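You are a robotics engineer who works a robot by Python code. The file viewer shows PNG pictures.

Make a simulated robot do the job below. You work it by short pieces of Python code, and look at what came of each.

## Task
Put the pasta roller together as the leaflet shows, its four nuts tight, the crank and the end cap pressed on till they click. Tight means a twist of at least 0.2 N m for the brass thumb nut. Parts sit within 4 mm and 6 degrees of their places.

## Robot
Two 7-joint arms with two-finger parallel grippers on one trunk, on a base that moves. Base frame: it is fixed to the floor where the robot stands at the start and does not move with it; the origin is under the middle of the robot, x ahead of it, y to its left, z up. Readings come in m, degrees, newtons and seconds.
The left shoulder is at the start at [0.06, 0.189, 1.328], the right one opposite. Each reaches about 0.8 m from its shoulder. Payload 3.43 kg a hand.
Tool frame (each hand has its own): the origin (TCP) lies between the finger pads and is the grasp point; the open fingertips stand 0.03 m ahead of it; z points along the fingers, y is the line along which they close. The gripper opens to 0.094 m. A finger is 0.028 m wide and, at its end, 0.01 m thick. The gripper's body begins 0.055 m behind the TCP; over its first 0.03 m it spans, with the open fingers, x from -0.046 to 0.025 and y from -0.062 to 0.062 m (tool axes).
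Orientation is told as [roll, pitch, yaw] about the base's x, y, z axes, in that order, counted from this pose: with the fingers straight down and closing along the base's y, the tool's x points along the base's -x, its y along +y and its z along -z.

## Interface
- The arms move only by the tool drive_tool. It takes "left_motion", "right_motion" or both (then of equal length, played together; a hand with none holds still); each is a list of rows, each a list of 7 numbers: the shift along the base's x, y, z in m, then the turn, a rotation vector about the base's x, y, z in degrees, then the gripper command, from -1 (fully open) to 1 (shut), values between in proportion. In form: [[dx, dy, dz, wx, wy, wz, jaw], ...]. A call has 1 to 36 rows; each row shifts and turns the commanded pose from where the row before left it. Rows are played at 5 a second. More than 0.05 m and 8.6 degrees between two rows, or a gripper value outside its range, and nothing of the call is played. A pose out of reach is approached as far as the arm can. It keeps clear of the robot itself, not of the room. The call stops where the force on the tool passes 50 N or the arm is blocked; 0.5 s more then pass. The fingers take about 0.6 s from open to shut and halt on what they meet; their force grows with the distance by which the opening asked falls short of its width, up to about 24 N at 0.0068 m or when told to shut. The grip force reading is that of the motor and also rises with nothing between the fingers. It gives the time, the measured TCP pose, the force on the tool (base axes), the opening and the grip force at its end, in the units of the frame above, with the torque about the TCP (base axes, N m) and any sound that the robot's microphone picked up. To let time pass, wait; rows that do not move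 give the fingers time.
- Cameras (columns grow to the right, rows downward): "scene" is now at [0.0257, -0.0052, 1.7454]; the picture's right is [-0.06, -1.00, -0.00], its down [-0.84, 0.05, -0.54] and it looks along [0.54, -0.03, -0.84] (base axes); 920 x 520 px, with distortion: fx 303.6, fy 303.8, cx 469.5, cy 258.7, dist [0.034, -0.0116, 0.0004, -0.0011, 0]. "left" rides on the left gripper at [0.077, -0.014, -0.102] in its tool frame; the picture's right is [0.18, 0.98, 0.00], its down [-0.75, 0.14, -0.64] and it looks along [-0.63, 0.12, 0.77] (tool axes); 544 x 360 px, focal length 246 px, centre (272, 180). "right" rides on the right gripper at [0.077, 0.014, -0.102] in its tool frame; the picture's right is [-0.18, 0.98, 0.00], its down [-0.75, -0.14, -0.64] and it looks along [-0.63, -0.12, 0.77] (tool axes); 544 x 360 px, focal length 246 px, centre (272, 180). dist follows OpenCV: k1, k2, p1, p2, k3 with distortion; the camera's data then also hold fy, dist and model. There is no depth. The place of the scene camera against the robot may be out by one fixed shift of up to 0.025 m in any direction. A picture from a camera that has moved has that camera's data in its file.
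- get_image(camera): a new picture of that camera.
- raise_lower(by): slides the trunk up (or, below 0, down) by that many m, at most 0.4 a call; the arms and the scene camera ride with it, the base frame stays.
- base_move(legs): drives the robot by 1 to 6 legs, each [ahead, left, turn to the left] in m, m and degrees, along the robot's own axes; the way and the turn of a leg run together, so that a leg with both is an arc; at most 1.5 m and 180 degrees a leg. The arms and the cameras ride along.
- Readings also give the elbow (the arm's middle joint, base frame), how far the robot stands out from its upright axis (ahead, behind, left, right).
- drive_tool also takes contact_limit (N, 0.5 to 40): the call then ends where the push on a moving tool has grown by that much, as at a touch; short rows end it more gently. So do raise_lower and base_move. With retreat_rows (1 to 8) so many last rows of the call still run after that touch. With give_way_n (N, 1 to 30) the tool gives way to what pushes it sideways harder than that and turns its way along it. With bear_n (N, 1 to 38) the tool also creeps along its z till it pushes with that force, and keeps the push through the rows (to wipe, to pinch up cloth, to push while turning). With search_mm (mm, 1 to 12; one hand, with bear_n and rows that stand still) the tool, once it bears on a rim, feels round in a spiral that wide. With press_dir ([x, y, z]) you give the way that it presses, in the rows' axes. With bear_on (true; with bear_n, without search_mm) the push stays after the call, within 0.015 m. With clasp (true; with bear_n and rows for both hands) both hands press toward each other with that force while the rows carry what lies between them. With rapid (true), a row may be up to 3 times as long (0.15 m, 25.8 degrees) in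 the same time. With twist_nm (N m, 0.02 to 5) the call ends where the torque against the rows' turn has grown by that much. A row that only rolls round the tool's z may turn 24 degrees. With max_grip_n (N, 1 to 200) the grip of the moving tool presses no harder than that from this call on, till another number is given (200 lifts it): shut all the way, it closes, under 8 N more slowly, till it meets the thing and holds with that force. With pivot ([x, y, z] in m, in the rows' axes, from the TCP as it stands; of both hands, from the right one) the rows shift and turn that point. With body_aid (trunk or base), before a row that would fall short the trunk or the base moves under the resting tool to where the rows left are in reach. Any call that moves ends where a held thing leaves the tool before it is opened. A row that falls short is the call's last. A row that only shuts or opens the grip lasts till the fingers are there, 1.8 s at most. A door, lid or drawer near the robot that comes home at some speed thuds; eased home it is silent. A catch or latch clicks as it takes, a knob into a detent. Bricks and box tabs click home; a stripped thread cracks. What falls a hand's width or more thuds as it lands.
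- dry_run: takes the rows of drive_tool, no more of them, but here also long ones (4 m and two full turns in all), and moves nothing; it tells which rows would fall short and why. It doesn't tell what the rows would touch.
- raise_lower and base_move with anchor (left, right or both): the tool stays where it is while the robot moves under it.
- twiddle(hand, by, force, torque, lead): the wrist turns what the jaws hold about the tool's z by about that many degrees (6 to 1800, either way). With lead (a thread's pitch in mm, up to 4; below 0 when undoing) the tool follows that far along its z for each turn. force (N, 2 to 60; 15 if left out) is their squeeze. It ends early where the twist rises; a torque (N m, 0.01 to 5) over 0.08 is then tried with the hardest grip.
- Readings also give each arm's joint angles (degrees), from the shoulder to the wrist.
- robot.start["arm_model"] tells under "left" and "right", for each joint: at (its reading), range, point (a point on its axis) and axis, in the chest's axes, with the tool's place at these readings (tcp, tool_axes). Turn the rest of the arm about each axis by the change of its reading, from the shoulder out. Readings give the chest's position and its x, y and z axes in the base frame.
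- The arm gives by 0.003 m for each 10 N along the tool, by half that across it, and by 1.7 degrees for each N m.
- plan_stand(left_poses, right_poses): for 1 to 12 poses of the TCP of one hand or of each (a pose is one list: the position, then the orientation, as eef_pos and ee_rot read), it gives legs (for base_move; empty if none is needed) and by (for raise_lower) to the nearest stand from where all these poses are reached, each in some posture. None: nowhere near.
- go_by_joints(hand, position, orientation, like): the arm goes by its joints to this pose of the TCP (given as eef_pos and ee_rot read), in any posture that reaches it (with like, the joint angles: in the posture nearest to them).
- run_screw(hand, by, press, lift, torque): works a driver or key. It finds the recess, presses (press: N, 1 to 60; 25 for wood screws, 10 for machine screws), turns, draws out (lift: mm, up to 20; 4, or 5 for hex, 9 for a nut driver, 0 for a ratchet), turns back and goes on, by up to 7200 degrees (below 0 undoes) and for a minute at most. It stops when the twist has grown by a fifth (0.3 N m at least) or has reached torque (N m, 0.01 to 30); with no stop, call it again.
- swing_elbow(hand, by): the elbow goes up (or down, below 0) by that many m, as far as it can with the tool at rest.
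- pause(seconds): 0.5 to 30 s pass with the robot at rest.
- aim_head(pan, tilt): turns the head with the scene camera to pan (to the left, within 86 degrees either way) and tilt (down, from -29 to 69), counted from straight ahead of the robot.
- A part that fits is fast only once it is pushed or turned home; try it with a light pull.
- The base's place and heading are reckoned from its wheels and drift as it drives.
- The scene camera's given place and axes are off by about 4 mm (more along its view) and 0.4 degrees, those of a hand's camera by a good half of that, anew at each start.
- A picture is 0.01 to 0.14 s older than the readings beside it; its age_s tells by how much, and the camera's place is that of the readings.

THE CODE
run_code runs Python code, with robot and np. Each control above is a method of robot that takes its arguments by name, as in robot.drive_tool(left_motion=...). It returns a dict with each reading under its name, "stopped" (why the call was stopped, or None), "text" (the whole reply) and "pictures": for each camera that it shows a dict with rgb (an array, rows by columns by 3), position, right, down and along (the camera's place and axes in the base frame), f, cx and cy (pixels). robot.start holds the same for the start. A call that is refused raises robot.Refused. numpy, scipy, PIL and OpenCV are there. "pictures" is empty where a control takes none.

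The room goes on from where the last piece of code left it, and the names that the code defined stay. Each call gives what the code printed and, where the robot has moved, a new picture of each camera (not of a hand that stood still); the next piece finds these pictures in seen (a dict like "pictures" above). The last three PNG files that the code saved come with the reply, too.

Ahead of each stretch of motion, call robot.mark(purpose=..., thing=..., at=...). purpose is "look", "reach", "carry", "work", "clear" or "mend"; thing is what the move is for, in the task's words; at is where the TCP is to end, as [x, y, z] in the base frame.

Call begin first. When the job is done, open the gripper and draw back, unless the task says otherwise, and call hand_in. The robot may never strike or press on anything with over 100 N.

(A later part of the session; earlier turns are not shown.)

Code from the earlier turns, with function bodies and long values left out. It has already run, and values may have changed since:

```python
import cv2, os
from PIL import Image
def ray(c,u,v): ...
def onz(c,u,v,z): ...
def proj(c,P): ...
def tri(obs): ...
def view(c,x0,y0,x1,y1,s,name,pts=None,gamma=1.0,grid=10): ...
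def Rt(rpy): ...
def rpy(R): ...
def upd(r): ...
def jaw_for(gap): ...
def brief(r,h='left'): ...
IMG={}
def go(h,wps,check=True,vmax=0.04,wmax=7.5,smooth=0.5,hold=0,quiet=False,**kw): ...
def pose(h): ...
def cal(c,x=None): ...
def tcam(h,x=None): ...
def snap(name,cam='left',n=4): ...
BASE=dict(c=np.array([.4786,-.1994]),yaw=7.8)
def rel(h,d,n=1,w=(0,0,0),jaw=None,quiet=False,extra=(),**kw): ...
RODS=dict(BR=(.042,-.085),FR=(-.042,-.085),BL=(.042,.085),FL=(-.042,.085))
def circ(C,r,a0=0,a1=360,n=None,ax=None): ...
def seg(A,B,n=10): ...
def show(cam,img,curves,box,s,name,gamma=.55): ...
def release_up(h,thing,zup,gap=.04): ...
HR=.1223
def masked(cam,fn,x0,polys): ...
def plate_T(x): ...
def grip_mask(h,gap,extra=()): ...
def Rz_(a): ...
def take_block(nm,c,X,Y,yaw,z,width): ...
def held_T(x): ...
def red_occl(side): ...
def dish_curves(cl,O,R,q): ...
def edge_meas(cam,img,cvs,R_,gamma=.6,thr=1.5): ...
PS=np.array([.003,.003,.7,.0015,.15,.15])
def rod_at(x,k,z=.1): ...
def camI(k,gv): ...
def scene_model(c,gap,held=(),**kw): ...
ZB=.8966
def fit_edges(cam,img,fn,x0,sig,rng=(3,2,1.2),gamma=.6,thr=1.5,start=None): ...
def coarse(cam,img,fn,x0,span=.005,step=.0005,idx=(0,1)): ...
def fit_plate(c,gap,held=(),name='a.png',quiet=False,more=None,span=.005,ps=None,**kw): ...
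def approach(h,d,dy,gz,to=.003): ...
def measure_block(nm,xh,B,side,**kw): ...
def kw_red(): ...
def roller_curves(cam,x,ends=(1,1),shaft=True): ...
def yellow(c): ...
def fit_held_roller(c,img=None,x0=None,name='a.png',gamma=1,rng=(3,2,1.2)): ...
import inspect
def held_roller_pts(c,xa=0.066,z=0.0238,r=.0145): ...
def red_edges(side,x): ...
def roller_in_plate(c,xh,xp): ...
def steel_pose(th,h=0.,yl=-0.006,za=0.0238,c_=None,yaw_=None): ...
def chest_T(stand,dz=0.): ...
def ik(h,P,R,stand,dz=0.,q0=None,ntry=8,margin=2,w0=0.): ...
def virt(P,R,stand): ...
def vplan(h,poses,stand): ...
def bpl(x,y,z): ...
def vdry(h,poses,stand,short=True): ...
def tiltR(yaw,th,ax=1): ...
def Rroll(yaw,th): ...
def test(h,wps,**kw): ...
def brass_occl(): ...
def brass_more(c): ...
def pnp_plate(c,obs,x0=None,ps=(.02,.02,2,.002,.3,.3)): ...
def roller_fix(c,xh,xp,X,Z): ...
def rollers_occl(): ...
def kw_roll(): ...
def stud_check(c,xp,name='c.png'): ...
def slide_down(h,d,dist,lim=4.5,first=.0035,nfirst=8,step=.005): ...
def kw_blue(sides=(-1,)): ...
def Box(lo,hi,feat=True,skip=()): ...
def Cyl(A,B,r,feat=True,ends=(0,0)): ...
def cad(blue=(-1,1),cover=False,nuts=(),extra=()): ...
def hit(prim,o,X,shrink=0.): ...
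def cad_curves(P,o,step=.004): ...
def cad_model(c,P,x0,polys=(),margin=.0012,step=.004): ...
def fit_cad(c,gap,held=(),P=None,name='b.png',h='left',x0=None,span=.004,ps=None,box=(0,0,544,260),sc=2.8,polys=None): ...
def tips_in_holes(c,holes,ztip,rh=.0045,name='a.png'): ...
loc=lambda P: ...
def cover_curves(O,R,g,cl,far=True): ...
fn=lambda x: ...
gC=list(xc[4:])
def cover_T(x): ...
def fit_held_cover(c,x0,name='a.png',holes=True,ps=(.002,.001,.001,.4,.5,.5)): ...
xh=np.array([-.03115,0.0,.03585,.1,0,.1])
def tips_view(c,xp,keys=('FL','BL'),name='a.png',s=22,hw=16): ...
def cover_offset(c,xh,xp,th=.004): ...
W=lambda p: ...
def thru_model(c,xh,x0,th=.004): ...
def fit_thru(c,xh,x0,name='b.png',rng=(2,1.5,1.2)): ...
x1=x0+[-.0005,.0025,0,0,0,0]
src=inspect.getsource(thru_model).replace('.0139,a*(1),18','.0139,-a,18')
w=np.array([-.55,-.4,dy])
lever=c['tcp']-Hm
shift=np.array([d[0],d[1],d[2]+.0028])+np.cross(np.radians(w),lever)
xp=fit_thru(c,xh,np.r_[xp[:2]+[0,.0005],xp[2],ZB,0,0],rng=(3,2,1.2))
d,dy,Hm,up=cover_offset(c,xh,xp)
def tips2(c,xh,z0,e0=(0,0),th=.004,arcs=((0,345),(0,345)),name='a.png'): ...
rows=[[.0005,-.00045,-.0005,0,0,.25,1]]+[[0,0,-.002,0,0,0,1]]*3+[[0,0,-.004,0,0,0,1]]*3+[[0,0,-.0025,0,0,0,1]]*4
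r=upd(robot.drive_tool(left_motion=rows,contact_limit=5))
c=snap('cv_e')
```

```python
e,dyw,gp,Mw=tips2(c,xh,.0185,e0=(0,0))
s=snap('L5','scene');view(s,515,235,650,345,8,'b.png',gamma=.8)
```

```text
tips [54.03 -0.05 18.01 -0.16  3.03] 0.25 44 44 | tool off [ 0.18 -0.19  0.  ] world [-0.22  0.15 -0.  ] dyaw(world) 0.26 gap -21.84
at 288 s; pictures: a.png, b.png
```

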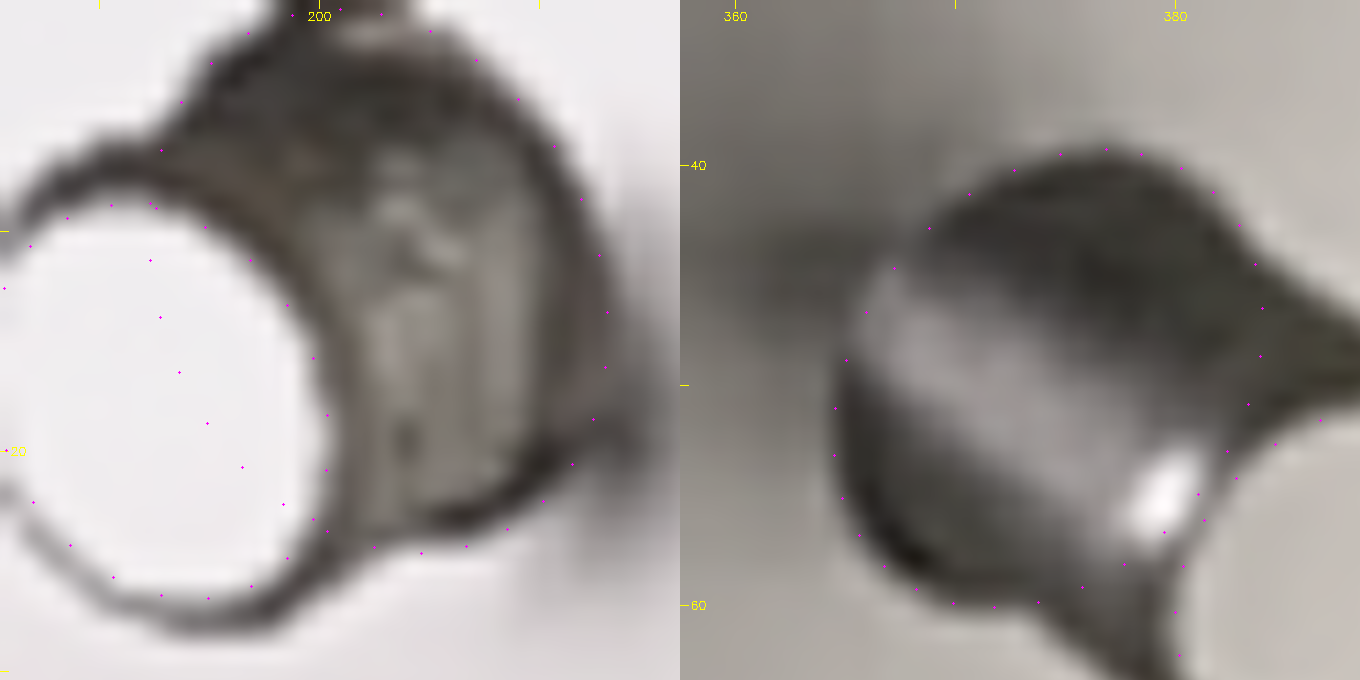

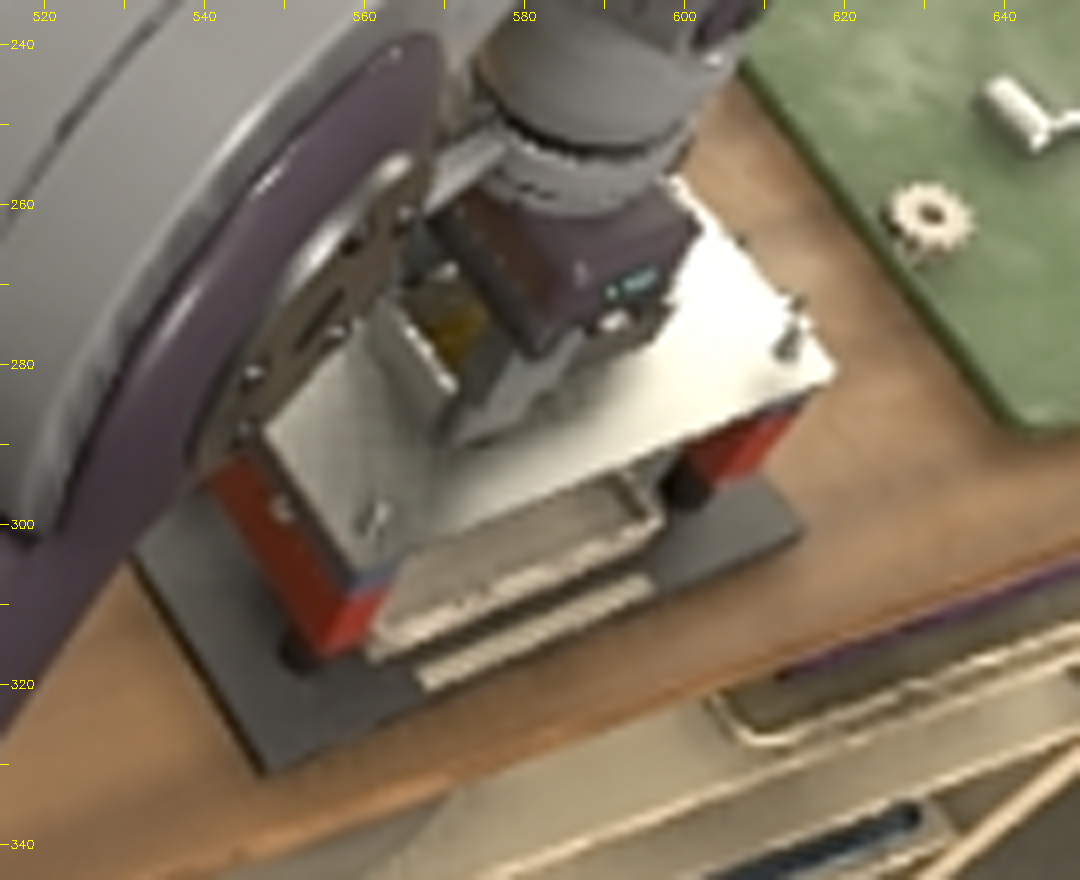

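```python
view(IMG['b1_b'],380,0,470,75,12,'a.png',gamma=.6)
view(IMG['b1_e'],270,45,315,95,20,'b.png',gamma=.9,grid=5)
view(IMG['cv_a'],110,90,230,215,9,'c.png',gamma=.6)
```

```text
at 288 s; pictures: a.png, b.png, c.png
```

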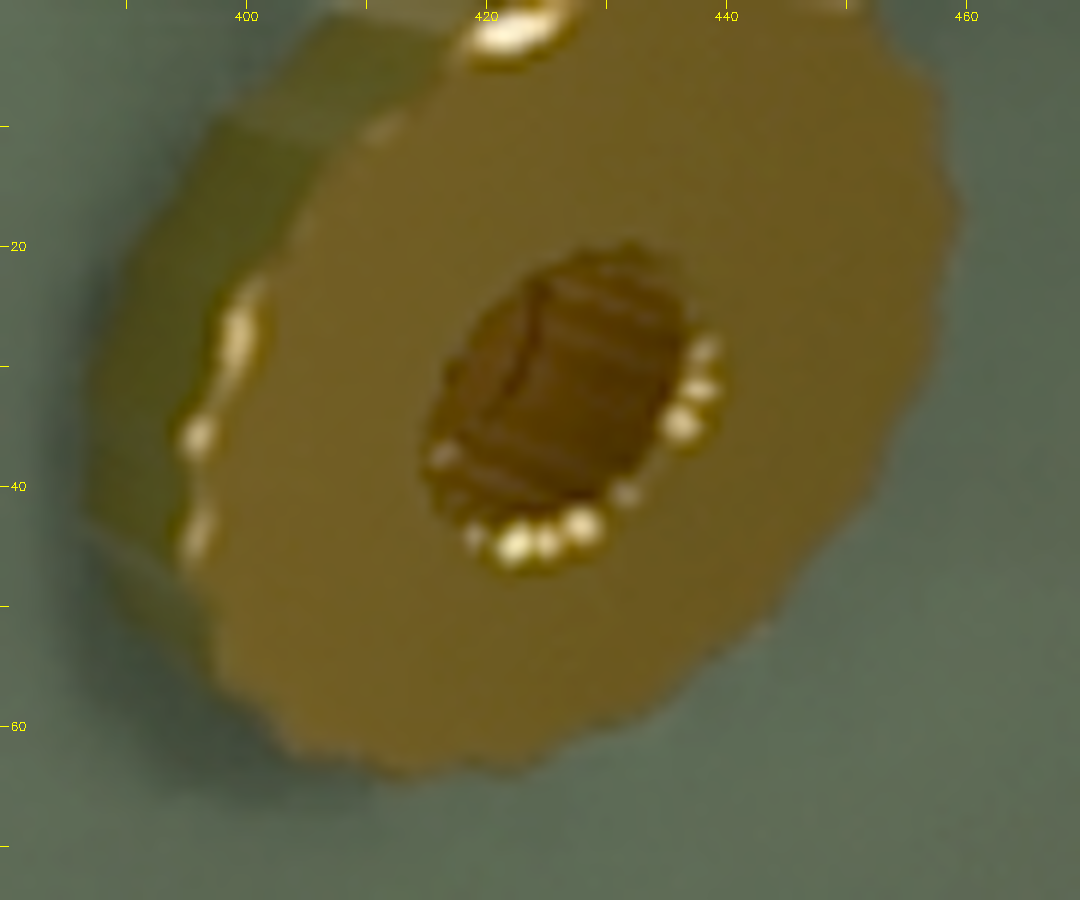

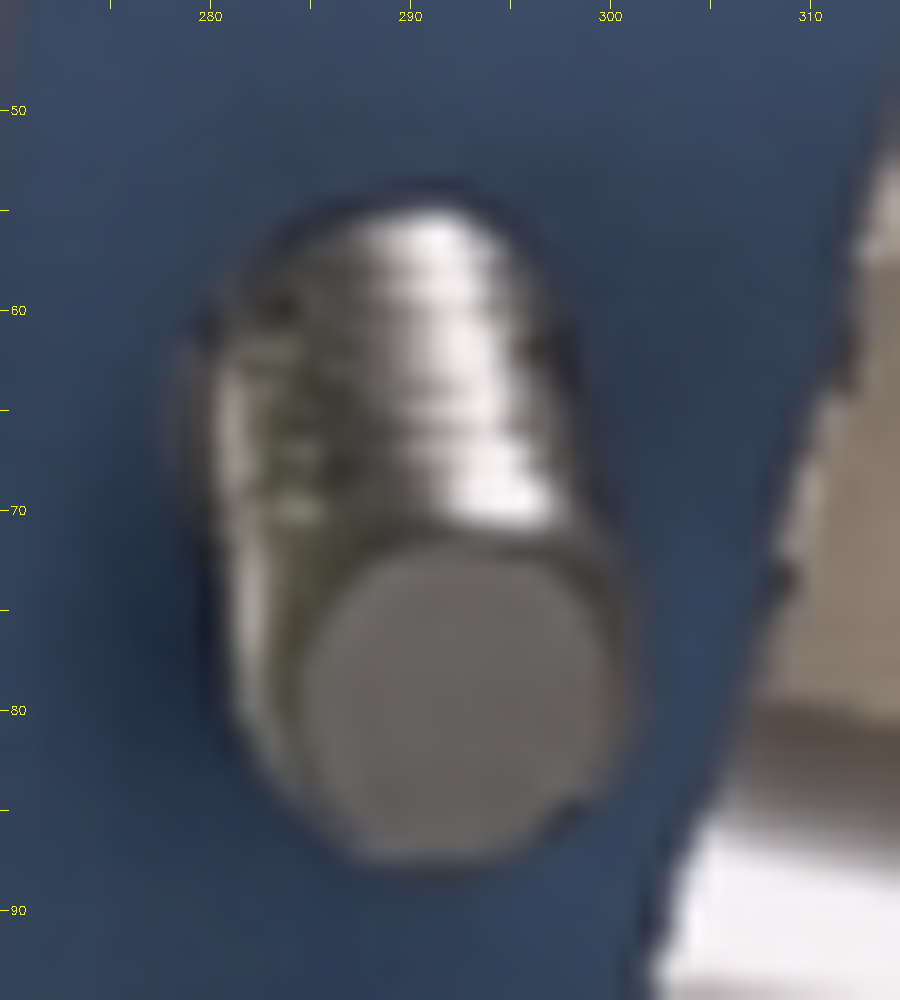

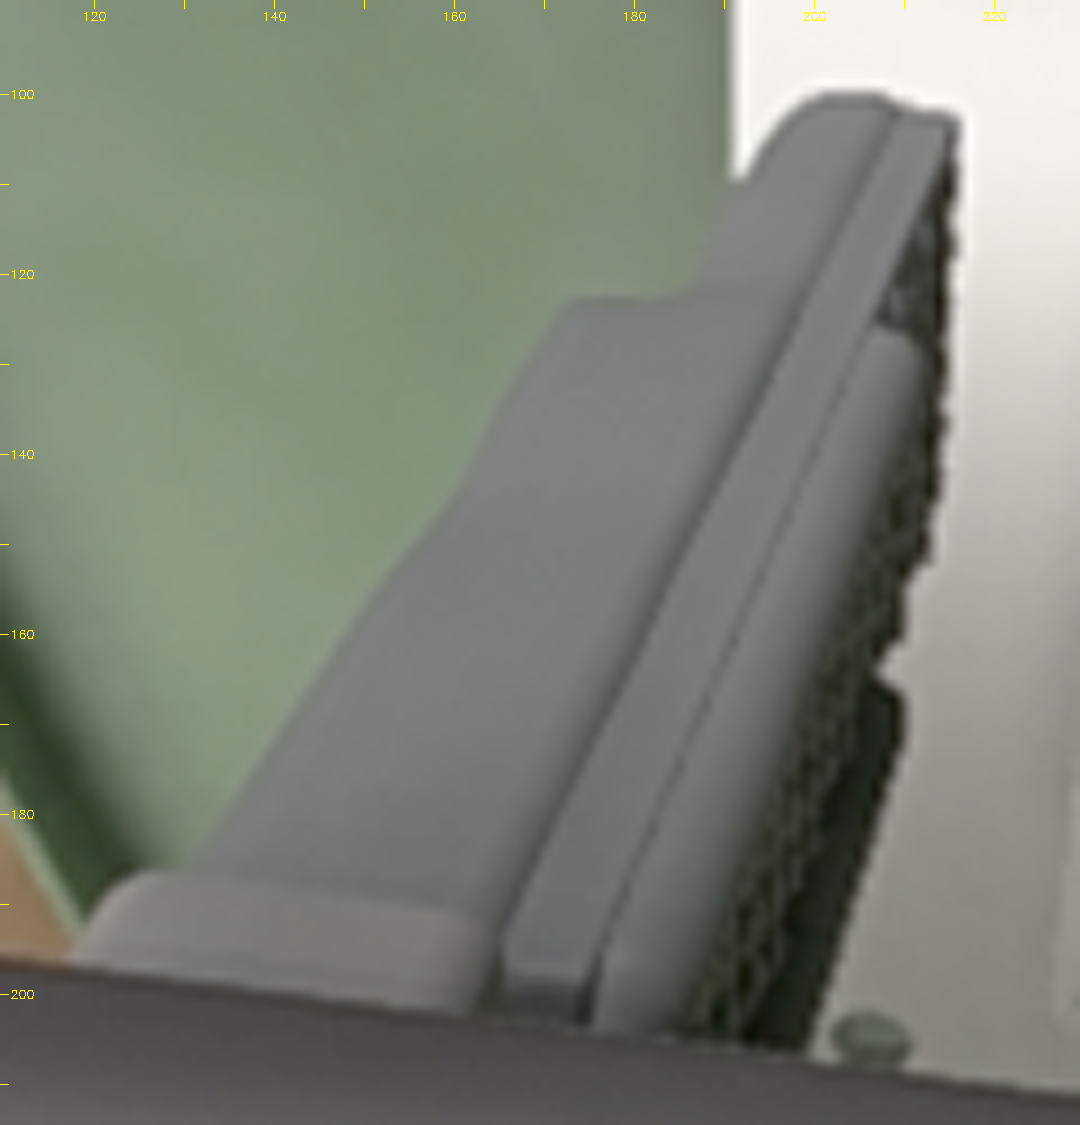

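```python
tc=tcam('left')
def onx(c,u,v,x):
    o,d=ray(c,u,v);return o+d*(x-o[0])/d[0]
for uv in((215.5,102),(200,100),(191,110),(186.5,122),(172.5,122.5),(160,146),(131,186),(119,193)):
    P=onx(tc,*uv,.014);print(uv,'thick %.1f  z %.1f'%((-P[1]-.0322)*1e3,P[2]*1e3))
def nut_curves(c,x,up=np.array([0,0,1.])):
    C=np.array(x[:3]);v=c['position']-C;az=np.degrees(np.arctan2(v[1],v[0]))
    return [circ(C,x[3],az+100,az+260,24),circ(C,x[5],0,345,18),circ(C-up*x[4],x[3],az-70,az+70,20)]
def fit_nut(c,X,Y,gap,sig=(.003,.003,1e-6,.0005,.002,.0005),name='a.png',z=None,span=.006,h='left'):
    x0=np.array([X,Y,NUT['z'] if z is None else z,NUT['r'],NUT['H'],NUT['rh']]);F=masked(c,lambda x:nut_curves(c,x),x0,grip_mask(h,gap))
    x0=coarse(c,c['rgb'],F,x0,span);F=masked(c,lambda x:nut_curves(c,x),x0,grip_mask(h,gap))
    x,rms,n,N=fit_edges(c,c['rgb'],F,x0,sig,rng=(2.5,1.8,1.2));print('nut',(x*1e3).round(2),round(rms,2),n,N)
    u,v=proj(c,x[:3])
    if name: show(c,c['rgb'],F(x),(u-45,v-45,u+45,v+45),8,name,gamma=.6)
    return x
NUT=dict(z=.8975,r=.014,H=.012,rh=.0047)
for nm,uv,gap,f_ in(('b1_b',(427,33),.02,'a.png'),('b1_a',(385.5,19),.044,None),('b2_a',(395.5,170),.042,'b.png'),('cv_b',(426,211),.042,None),('cv_a',(399.5,178),.064,'c.png')):
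    cc=cal(IMG[nm]);P=onz(cc,*uv,NUT['z']);fit_nut(cc,P[0],P[1],gap,name=f_,span=.002)
print(tri([(cal(IMG['b2_a']),395.5,170),(cal(IMG['cv_a']),399.5,178)]) if True else '')
```

```text
(215.5, 102) thick 1.7  z 32.2
(200, 100) thick 10.0  z 31.3
(191, 110) thick 11.5  z 17.9
(186.5, 122) thick 10.4  z 5.2
(172.5, 122.5) thick 16.0  z 2.8
(160, 146) thick 14.9  z -16.7
(131, 186) thick 15.8  z -40.7
(119, 193) thick 17.8  z -44.3
nut [469.36 243.66 897.5   13.56  10.25   4.62] 0.41 54 54
nut [467.87 241.93 897.5   13.43  11.01   4.5 ] 0.32 48 48
nut [633.74 432.82 897.5   12.89  11.34   4.21] 0.21 46 46
nut [639.34 433.59 897.5   13.5   11.74   4.24] 0.24 42 42
nut [639.   432.75 897.5   13.96  11.18   4.7 ] 0.1 11 11
(array([0.6359, 0.4311, 0.9014]), [[0.0, -0.2], [0.2, 0.1]])
at 288 s; pictures: a.png, b.png, c.png
```

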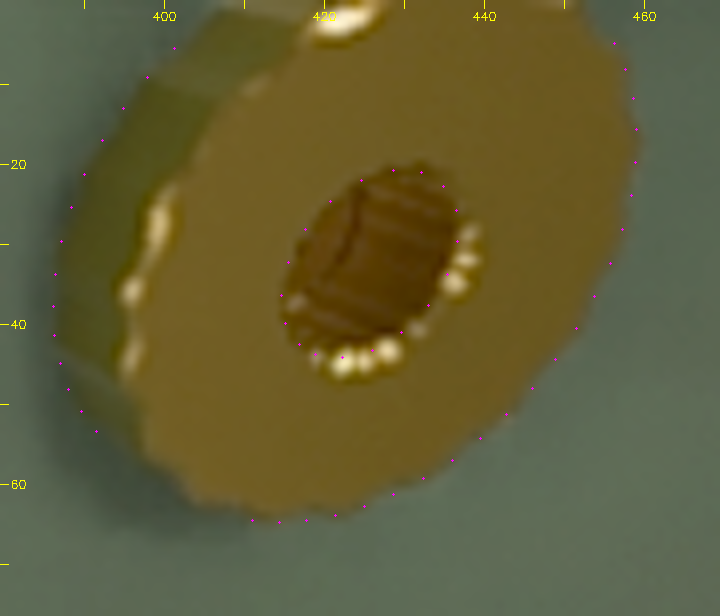

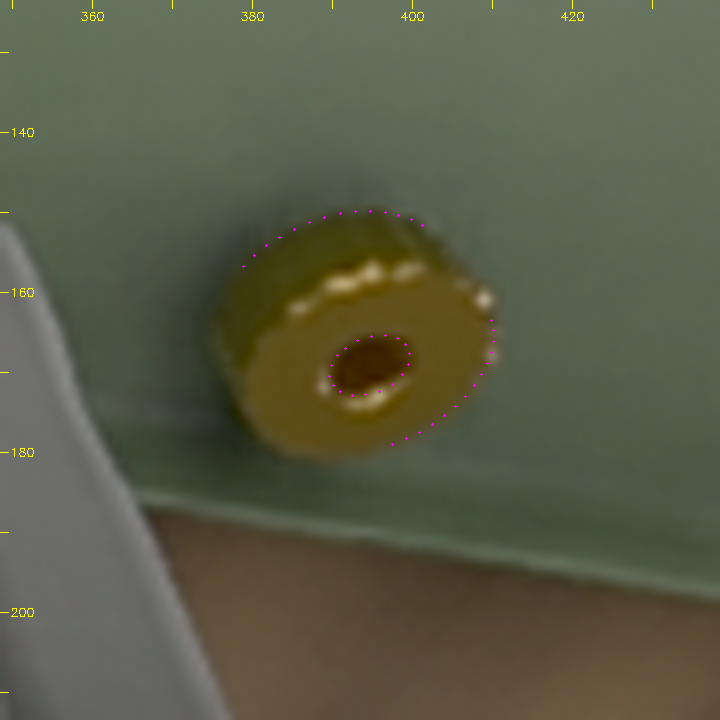

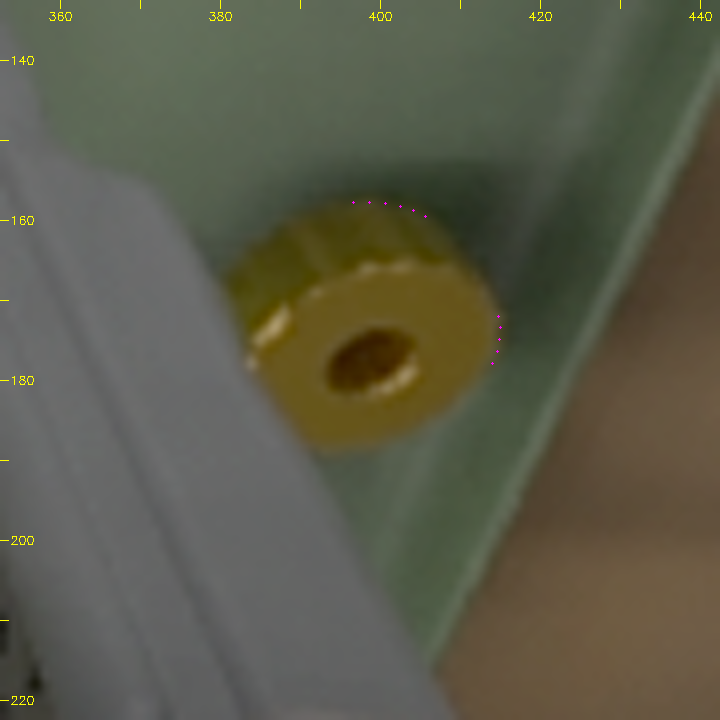

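```python
NUT=dict(z=.9014,r=.0131,H=.011,rh=.0045)
cc=cal(IMG['b1_a']);PA=onz(cc,385.5,19,NUT['z']);cc=cal(IMG['b1_b']);PA2=onz(cc,427,33,NUT['z']);print(PA,PA2);PA=(PA+PA2)/2
release_up('left','cover',1.078,gap=.058)
c=snap('cv_f');Image.fromarray(c['rgb']).resize((1088,720),Image.BICUBIC).save('b.png')
j2=jaw_for(.046)
robot.mark(purpose='reach',thing='thumb nut',at=[float(PA[0]),float(PA[1]),0.921])
W=[((0.48,0.0,1.08),(0,0,-45),j2),((PA[0]+.003,PA[1]-.04,1.02),(0,0,5),j2),((PA[0],PA[1],0.958),(0,0,12),j2,.025)]
print(test('left',W,vmax=.045))
r=go('left',W,vmax=.045)
c=snap('n1_a');Image.fromarray(c['rgb']).resize((1088,720),Image.BICUBIC).save('c.png');print(c['tcp'],rpy(c['R']))
xn=fit_nut(c,PA[0],PA[1],.046)
```

```text
[0.4682 0.2408 0.9014] [0.4693 0.2421 0.9014]
stop: None | t 289.5 | pos [0.4708, -0.161, 1.079] rot [0.3, 0.0, -82.5] F [-0.1, -0.8, 0.3] T [0.02, 0.0, -0.01] gap 0.0584 gf 0.0 q [11.3, 33.4, 29.6, 86.6, -0.2, 30.2, -22.5]
   > left joints allow a turn about the tool's z of: [150.0, -190.0]
(16, 'every row is in reach')
stop: None | t 293.7 | pos [0.4699, 0.2419, 0.9547] rot [-0.1, 0.1, 11.7] F [-0.7, 0.4, 0.6] T [0.02, 0.02, -0.02] gap 0.0461 gf 0.1 q [83.4, 20.7, 71.0, 96.3, -0.7, -7.8, 0.1]
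   > left joints allow a turn about the tool's z of: [330.0, -330.0]
[0.47   0.2429 0.9543] [-0.1124  0.0533 11.6781]
nut [468.36 241.66 901.4   12.64  11.5    4.51] 0.2 62 62
at 294 s; pictures: scene, left, b.png, c.png, a.png
```

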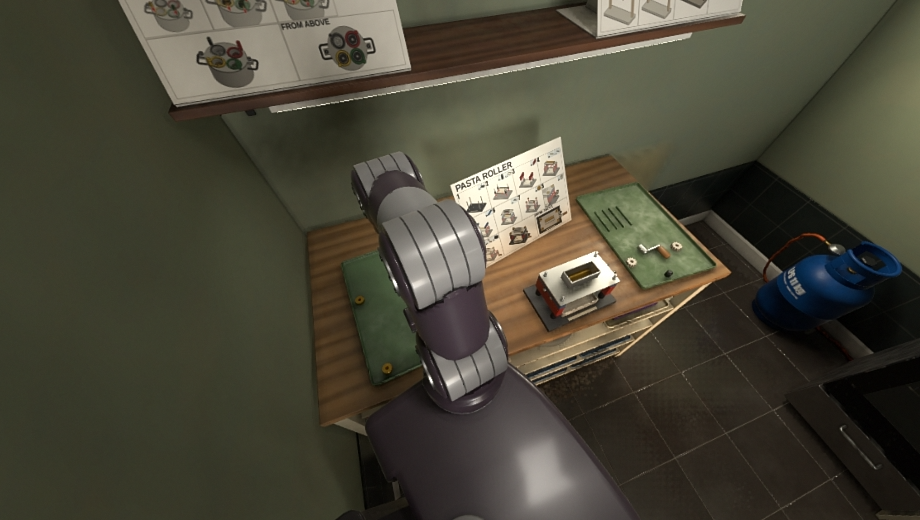

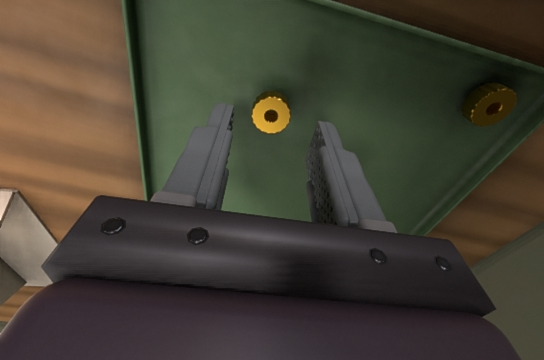

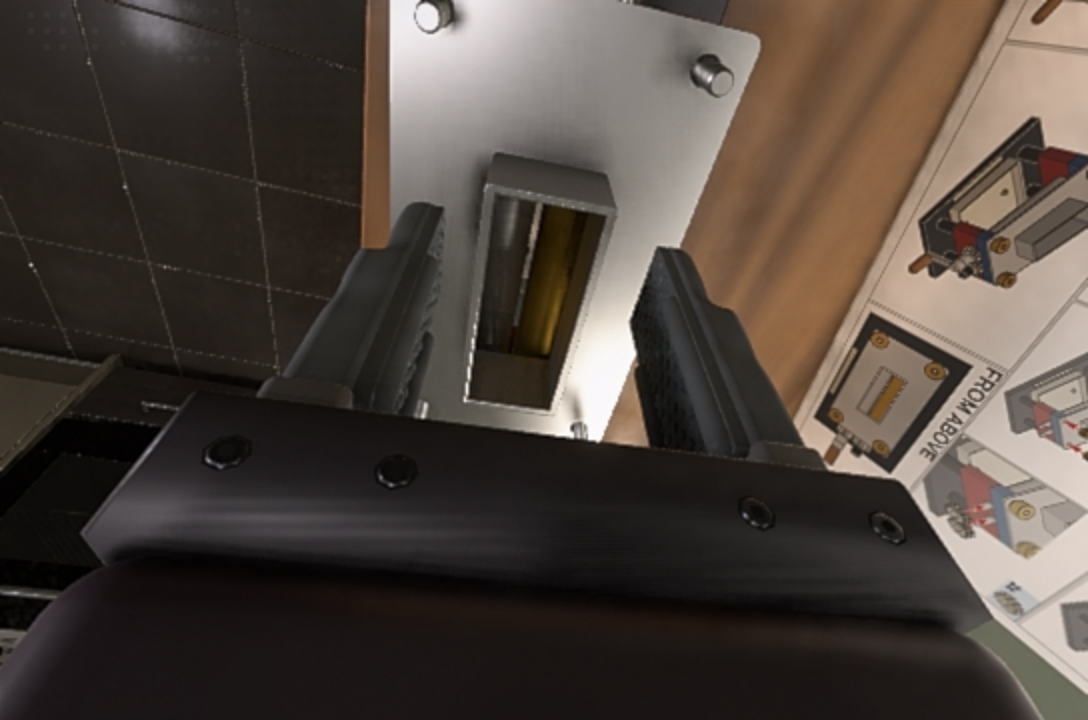

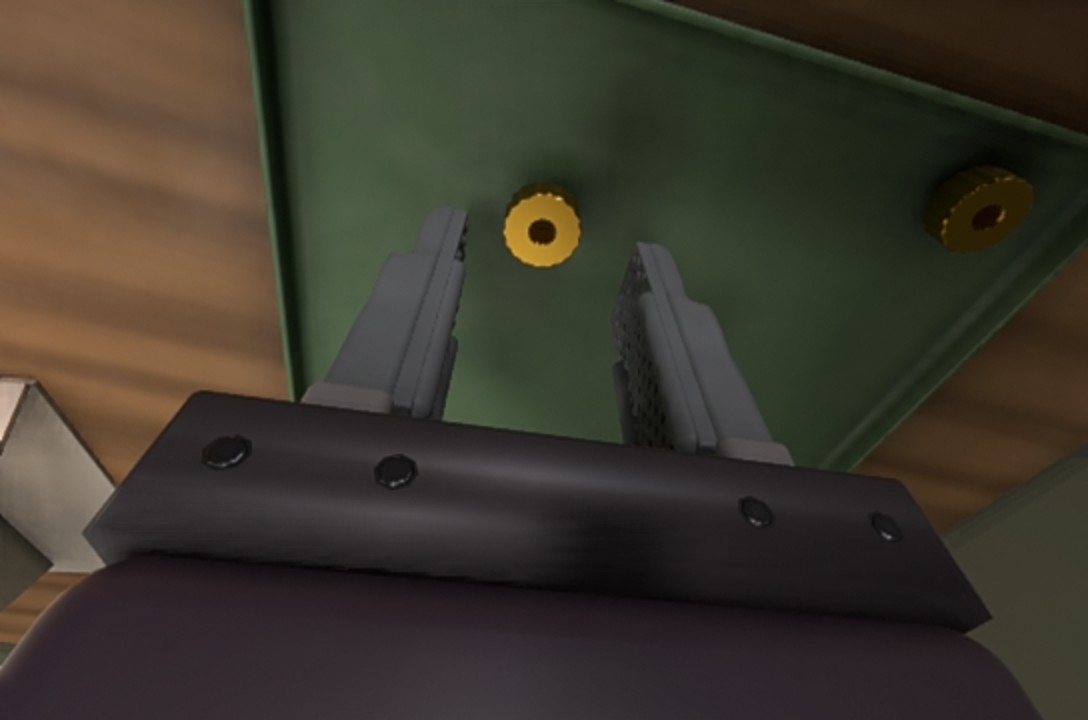

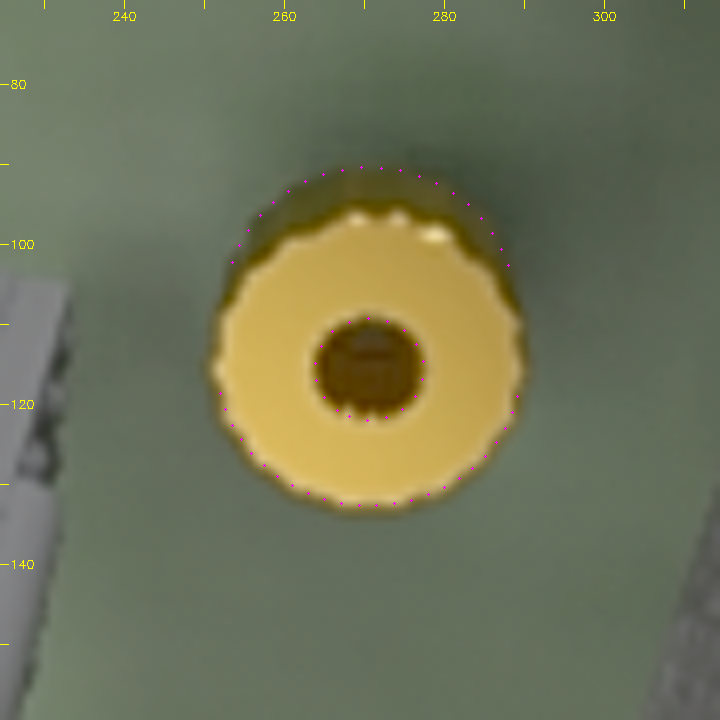

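```python
def fit_held_nut(c,zt,name='a.png',zs=.0006):
    tc=tcam('left')
    fn=lambda x:[circ(x[:3],x[3],0,345,22),circ(x[:3],x[4],140,215,10),circ(np.array(x[:3])+[0,0,.0112],x[4],-35,35,10)]
    x0=coarse(tc,c['rgb'],fn,np.array([0,0,zt,.0045,.0128]),.002)
    x,rms,n,N=fit_edges(tc,c['rgb'],fn,x0,[.002,.0005,zs,.0003,.0003],rng=(2,1.5,1.2));print('held nut',(x*1e3).round(2),round(rms,2),n,N)
    if name: show(tc,c['rgb'],fn(x),(235,100,320,185),10,name,gamma=.7)
    return x
c,zg=take_block('n1_b',c,xn[0],xn[1],rpy(c['R'])[2],0.9214,0.026)
xh=fit_held_nut(c,zg-NUT['z'])
```

```text
stop: None | t 295.1 | pos [0.4685, 0.2405, 0.922] rot [0.0, -0.3, 11.7] F [0.2, 0.0, 0.2] T [0.0, 0.0, 0.0] gap 0.025 gf 23.8 q [82.9, 27.9, 73.3, 89.6, -0.1, -11.1, 0.1]
   > left joints allow a turn about the tool's z of: [170.0, -200.0]
[0.4669 0.2399 0.9231] [ 0.0365 -0.3644 11.7218]
held nut [-1.71  0.06 21.03  4.58 12.95] 0.17 42 42
at 295 s; pictures: scene, left, a.png
```

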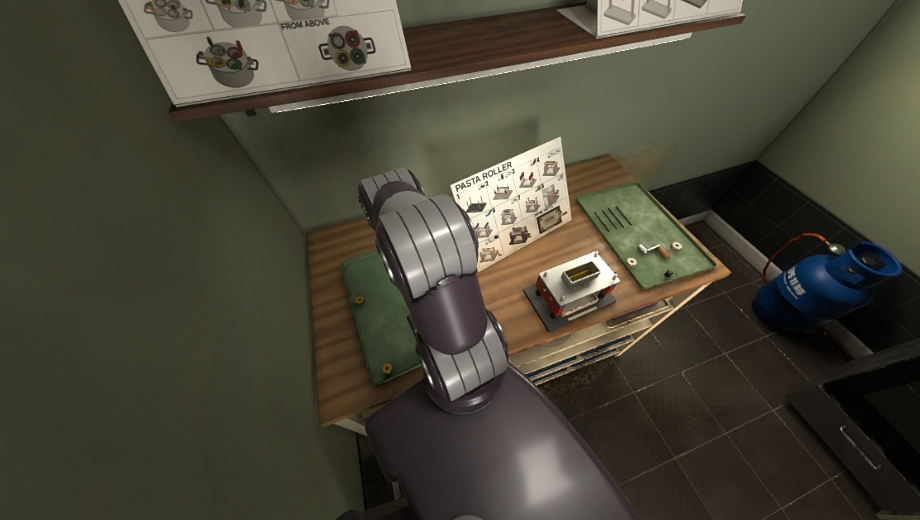

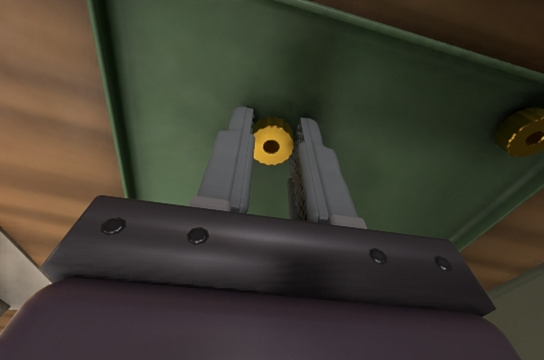

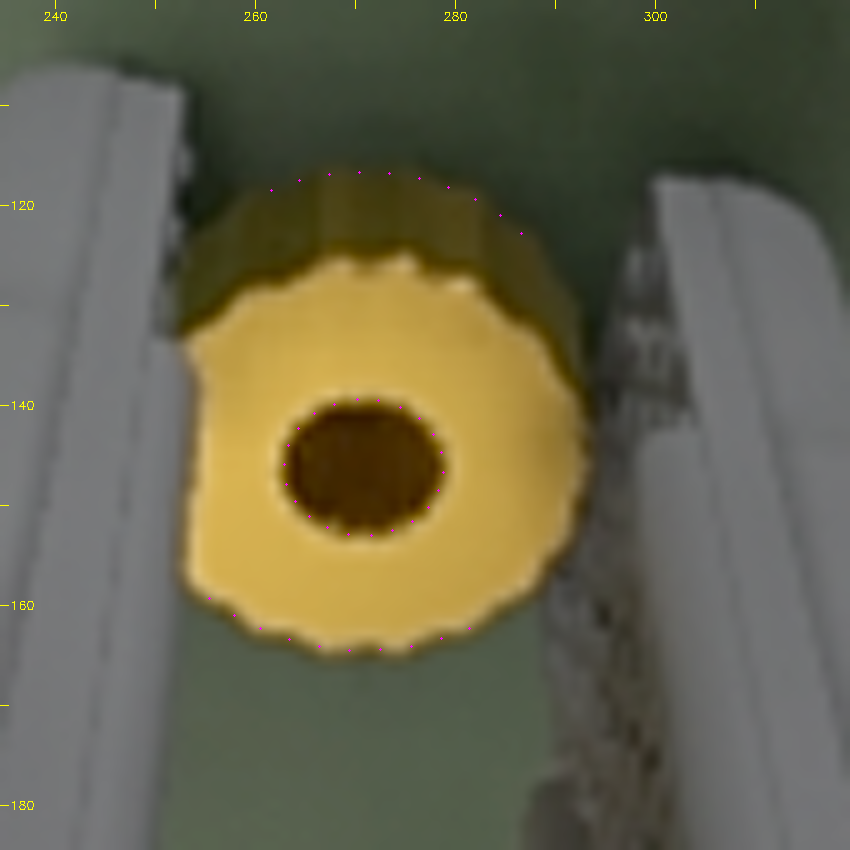

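```python
ZC=.104
def nut_target(xh,k,gap,yaw,xp=None):
    x=np.array([*BASE['c'],BASE['yaw'],ZB,0,0]) if xp is None else xp
    S=rod_at(x,k,HR);R=Rt((0,0,yaw));return S+[0,0,gap]-R@np.array([xh[0],xh[1],xh[2]+.016])
BASE['c']=np.array([.4748,-.1935]);BASE['yaw']=7.1
T=nut_target(xh,'FL',.007,90);print(T)
robot.mark(purpose='carry',thing='thumb nut',at=[float(T[0]),float(T[1]),1.055])
p,R=pose('left')
W=[(p+[0,-.002,.04],(0,0,15),None,.028),((0.46,0.12,1.06),(0,0,48)),((T[0]+.003,T[1]+.03,1.085),(0,0,88)),(T,(0,0,90),None,.018)]
print(test('left',W))
r=go('left',W)
c=snap('n1_c');print(c['tcp'],rpy(c['R']));Image.fromarray(c['rgb']).resize((1088,720),Image.BICUBIC).save('b.png')
xh=fit_held_nut(c,xh[2])
```

```text
[ 0.4227 -0.116   1.0629]
(15, 'every row is in reach')
stop: None | t 299.3 | pos [0.4234, -0.1166, 1.0625] rot [0.3, -0.1, 90.1] F [0.5, -0.3, -1.1] T [0.02, -0.01, 0.01] gap 0.0249 gf 23.6 q [8.3, 34.0, 22.9, 106.5, 0.6, 16.7, 152.5]
   > left joints allow a turn about the tool's z of: [320.0, -20.0]
[ 0.4232 -0.1153  1.0624] [ 0.1865 -0.1401 90.0765]
held nut [-1.41  0.05 21.1   4.18 12.76] 0.36 39 42
at 299 s; pictures: scene, left, b.png, a.png
```

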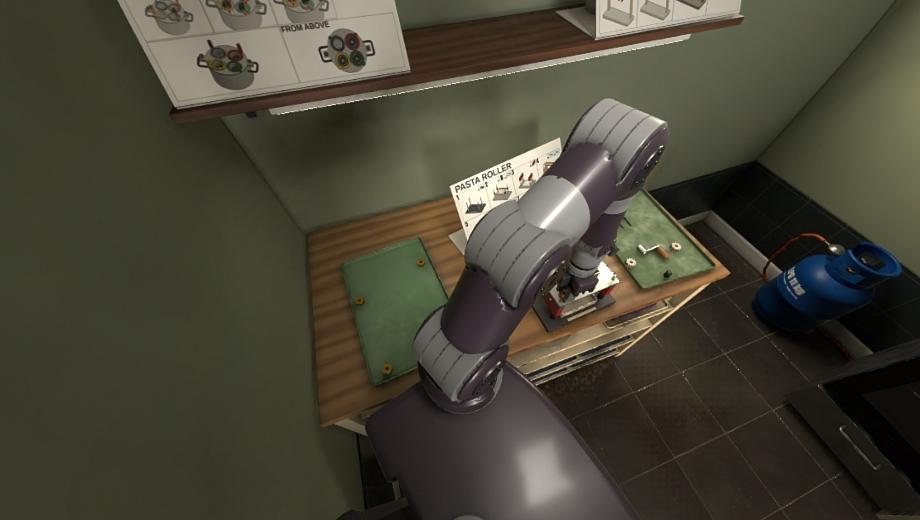

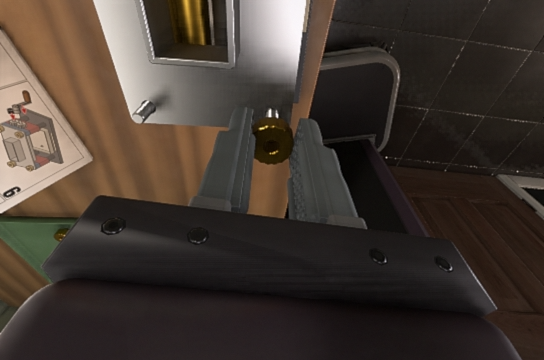

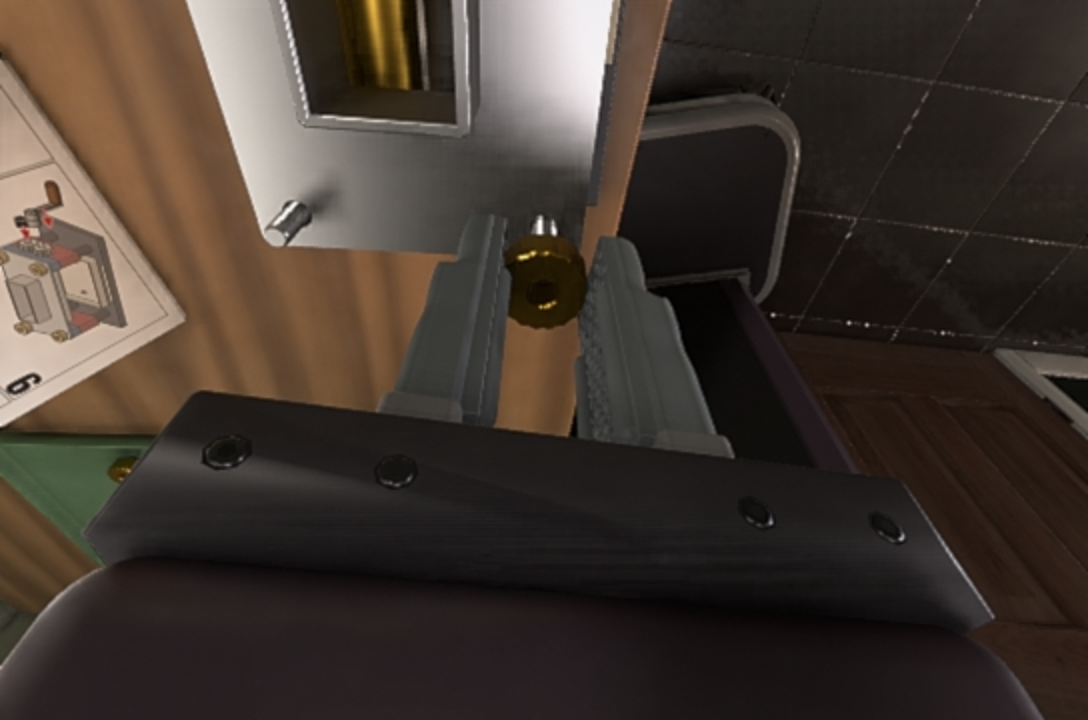

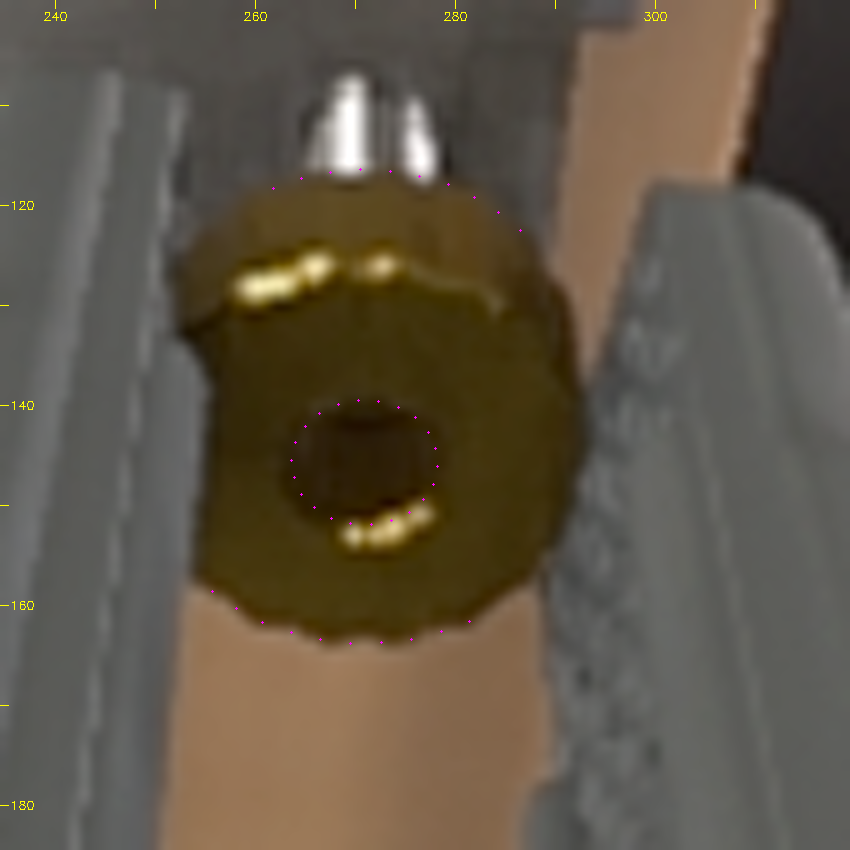

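```python
COFF=np.zeros(3)
def top_model(c,x0,polys,nuts=(),off=None,tips=True):
    O,R=plate_T(x0);o=R.T@(c['position']-O);a,b,rh,ha,hb,hh,t=gC
    occ=[Box([-hb,-ha,ZC],[hb,ha,ZC+hh])]+[Cyl([*RODS[k],ZC],[*RODS[k],HR],.0045) for k in RODS]+[Cyl([*RODS[k],ZC],[*RODS[k],ZC+.017],.014) for k in nuts]
    cv=[]
    for s in(1,-1):
        zx=ZC-.004 if s*o[0]>b+.004 else ZC;zy=ZC-.004 if s*o[1]>a+.004 else ZC
        cv.append((1,seg([s*b,-a+.006,zx],[s*b,a-.006,zx],46),occ));cv.append((1,seg([-b+.006,s*a,zy],[b-.006,s*a,zy],30),occ))
        cv.append((1,seg([s*(hb-t),-ha+.005,ZC+hh],[s*(hb-t),ha-.005,ZC+hh],14),[]));cv.append((1,seg([-hb+.005,s*(ha-t),ZC+hh],[hb-.005,s*(ha-t),ZC+hh],8),[]))
    if tips:
        for k in RODS:
            if k not in nuts:
                C=np.array([*RODS[k],HR]);az=np.degrees(np.arctan2(*(o-C)[1::-1]));cv.append((0,circ(C,.00305,az+100,az+260,12),occ[:1]))
    keep=[]
    for iscov,q,oc in cv:
        k=np.ones(len(q),bool)
        for p in oc:
            h_,tn,L=hit(p,o,q,-.0012);k&=~(h_&(tn<L))
        Wd=O+q@R.T;uv=np.atleast_2d(proj(c,Wd));k&=(uv[:,0]>2)&(uv[:,0]<541)&(uv[:,1]>2)&(uv[:,1]<357)&((Wd-c['position'])@c['along']>.02)
        for p in polys: k&=np.array([cv2.pointPolygonTest(p,(float(u),float(v)),False)<0 for u,v in uv])
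        if k.sum()>=3: keep.append((iscov,q[k]))
    def F(x):
        O,R=plate_T(x);f=x[6:9] if len(x)>6 else (COFF if off is None else off)
        return [O+((q@Rz_(f[2]).T+[f[0],f[1],0]) if i else q)@R.T for i,q in keep]
    return F
def nut_pts(xh): return np.array([[xh[0]+.015*np.cos(a),xh[1]+.015*np.sin(a),xh[2]+z] for a in np.arange(0,6.28,.5) for z in(-.001,.017)])
def fit_top(c,gap,held=(),nuts=(),name='b.png',free=False,span=.004,h='left'):
    x0=np.array([*BASE['c'],BASE['yaw'],ZB,0,0]);polys=grip_mask(h,gap,held)
    x=coarse(c,c['rgb'],top_model(c,x0,polys,nuts),x0,span);F=top_model(c,x,polys,nuts)
    if free: x,rms,n,N=fit_edges(c,c['rgb'],F,np.r_[x,COFF],np.r_[PS,.0005,.0005,.2],rng=(2,1.5,1.2))
    else: x,rms,n,N=fit_edges(c,c['rgb'],F,x,PS,rng=(2,1.5,1.2))
    print('top',(x[:6]*[1000,1000,1,1000,1,1]).round(2),x[6:]*[1e3,1e3,1] if free else '',round(rms,2),n,N)
    if name: show(c,c['rgb'],F(x),(60,0,484,230),3.5,name,gamma=.7)
    return x
def nut_offset(c,xh,xp,k):
    B=c['tcp']+c['R']@np.array([xh[0],xh[1],xh[2]+.016]);e=rod_at(xp,k,HR)-B;print('nut->stud',(e*1e3).round(2),'lean',np.degrees(-c['R'][:2,2]).round(2));return e
x9=fit_top(cal(IMG['cv_f']),.058,free=True,name='a.png')
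xh=np.array([-.0015,.00005,.0213,.0045,.013])
x9b=fit_top(c,.025,[nut_pts(xh)],free=True,name=None)
COFF=(x9[6:]+x9b[6:])/2
xp=fit_top(c,.025,[nut_pts(xh)]);e=nut_offset(c,xh,xp,'FL')
```

```text
top [ 475.74 -191.92    7.33  897.62    0.01   -0.  ] [-0.3846  0.4606 -0.1383] 0.25 117 117
top [ 474.85 -193.75    6.71  896.98    0.13    0.03] [-0.1562  0.2013  0.0266] 0.19 68 69
top [ 474.93 -193.91    6.82  897.05    0.12    0.07]  0.19 67 68
nut->stud [ 0.31 -1.07 -5.55] lean [ 0.19 -0.14]
at 299 s; pictures: a.png, b.png
```

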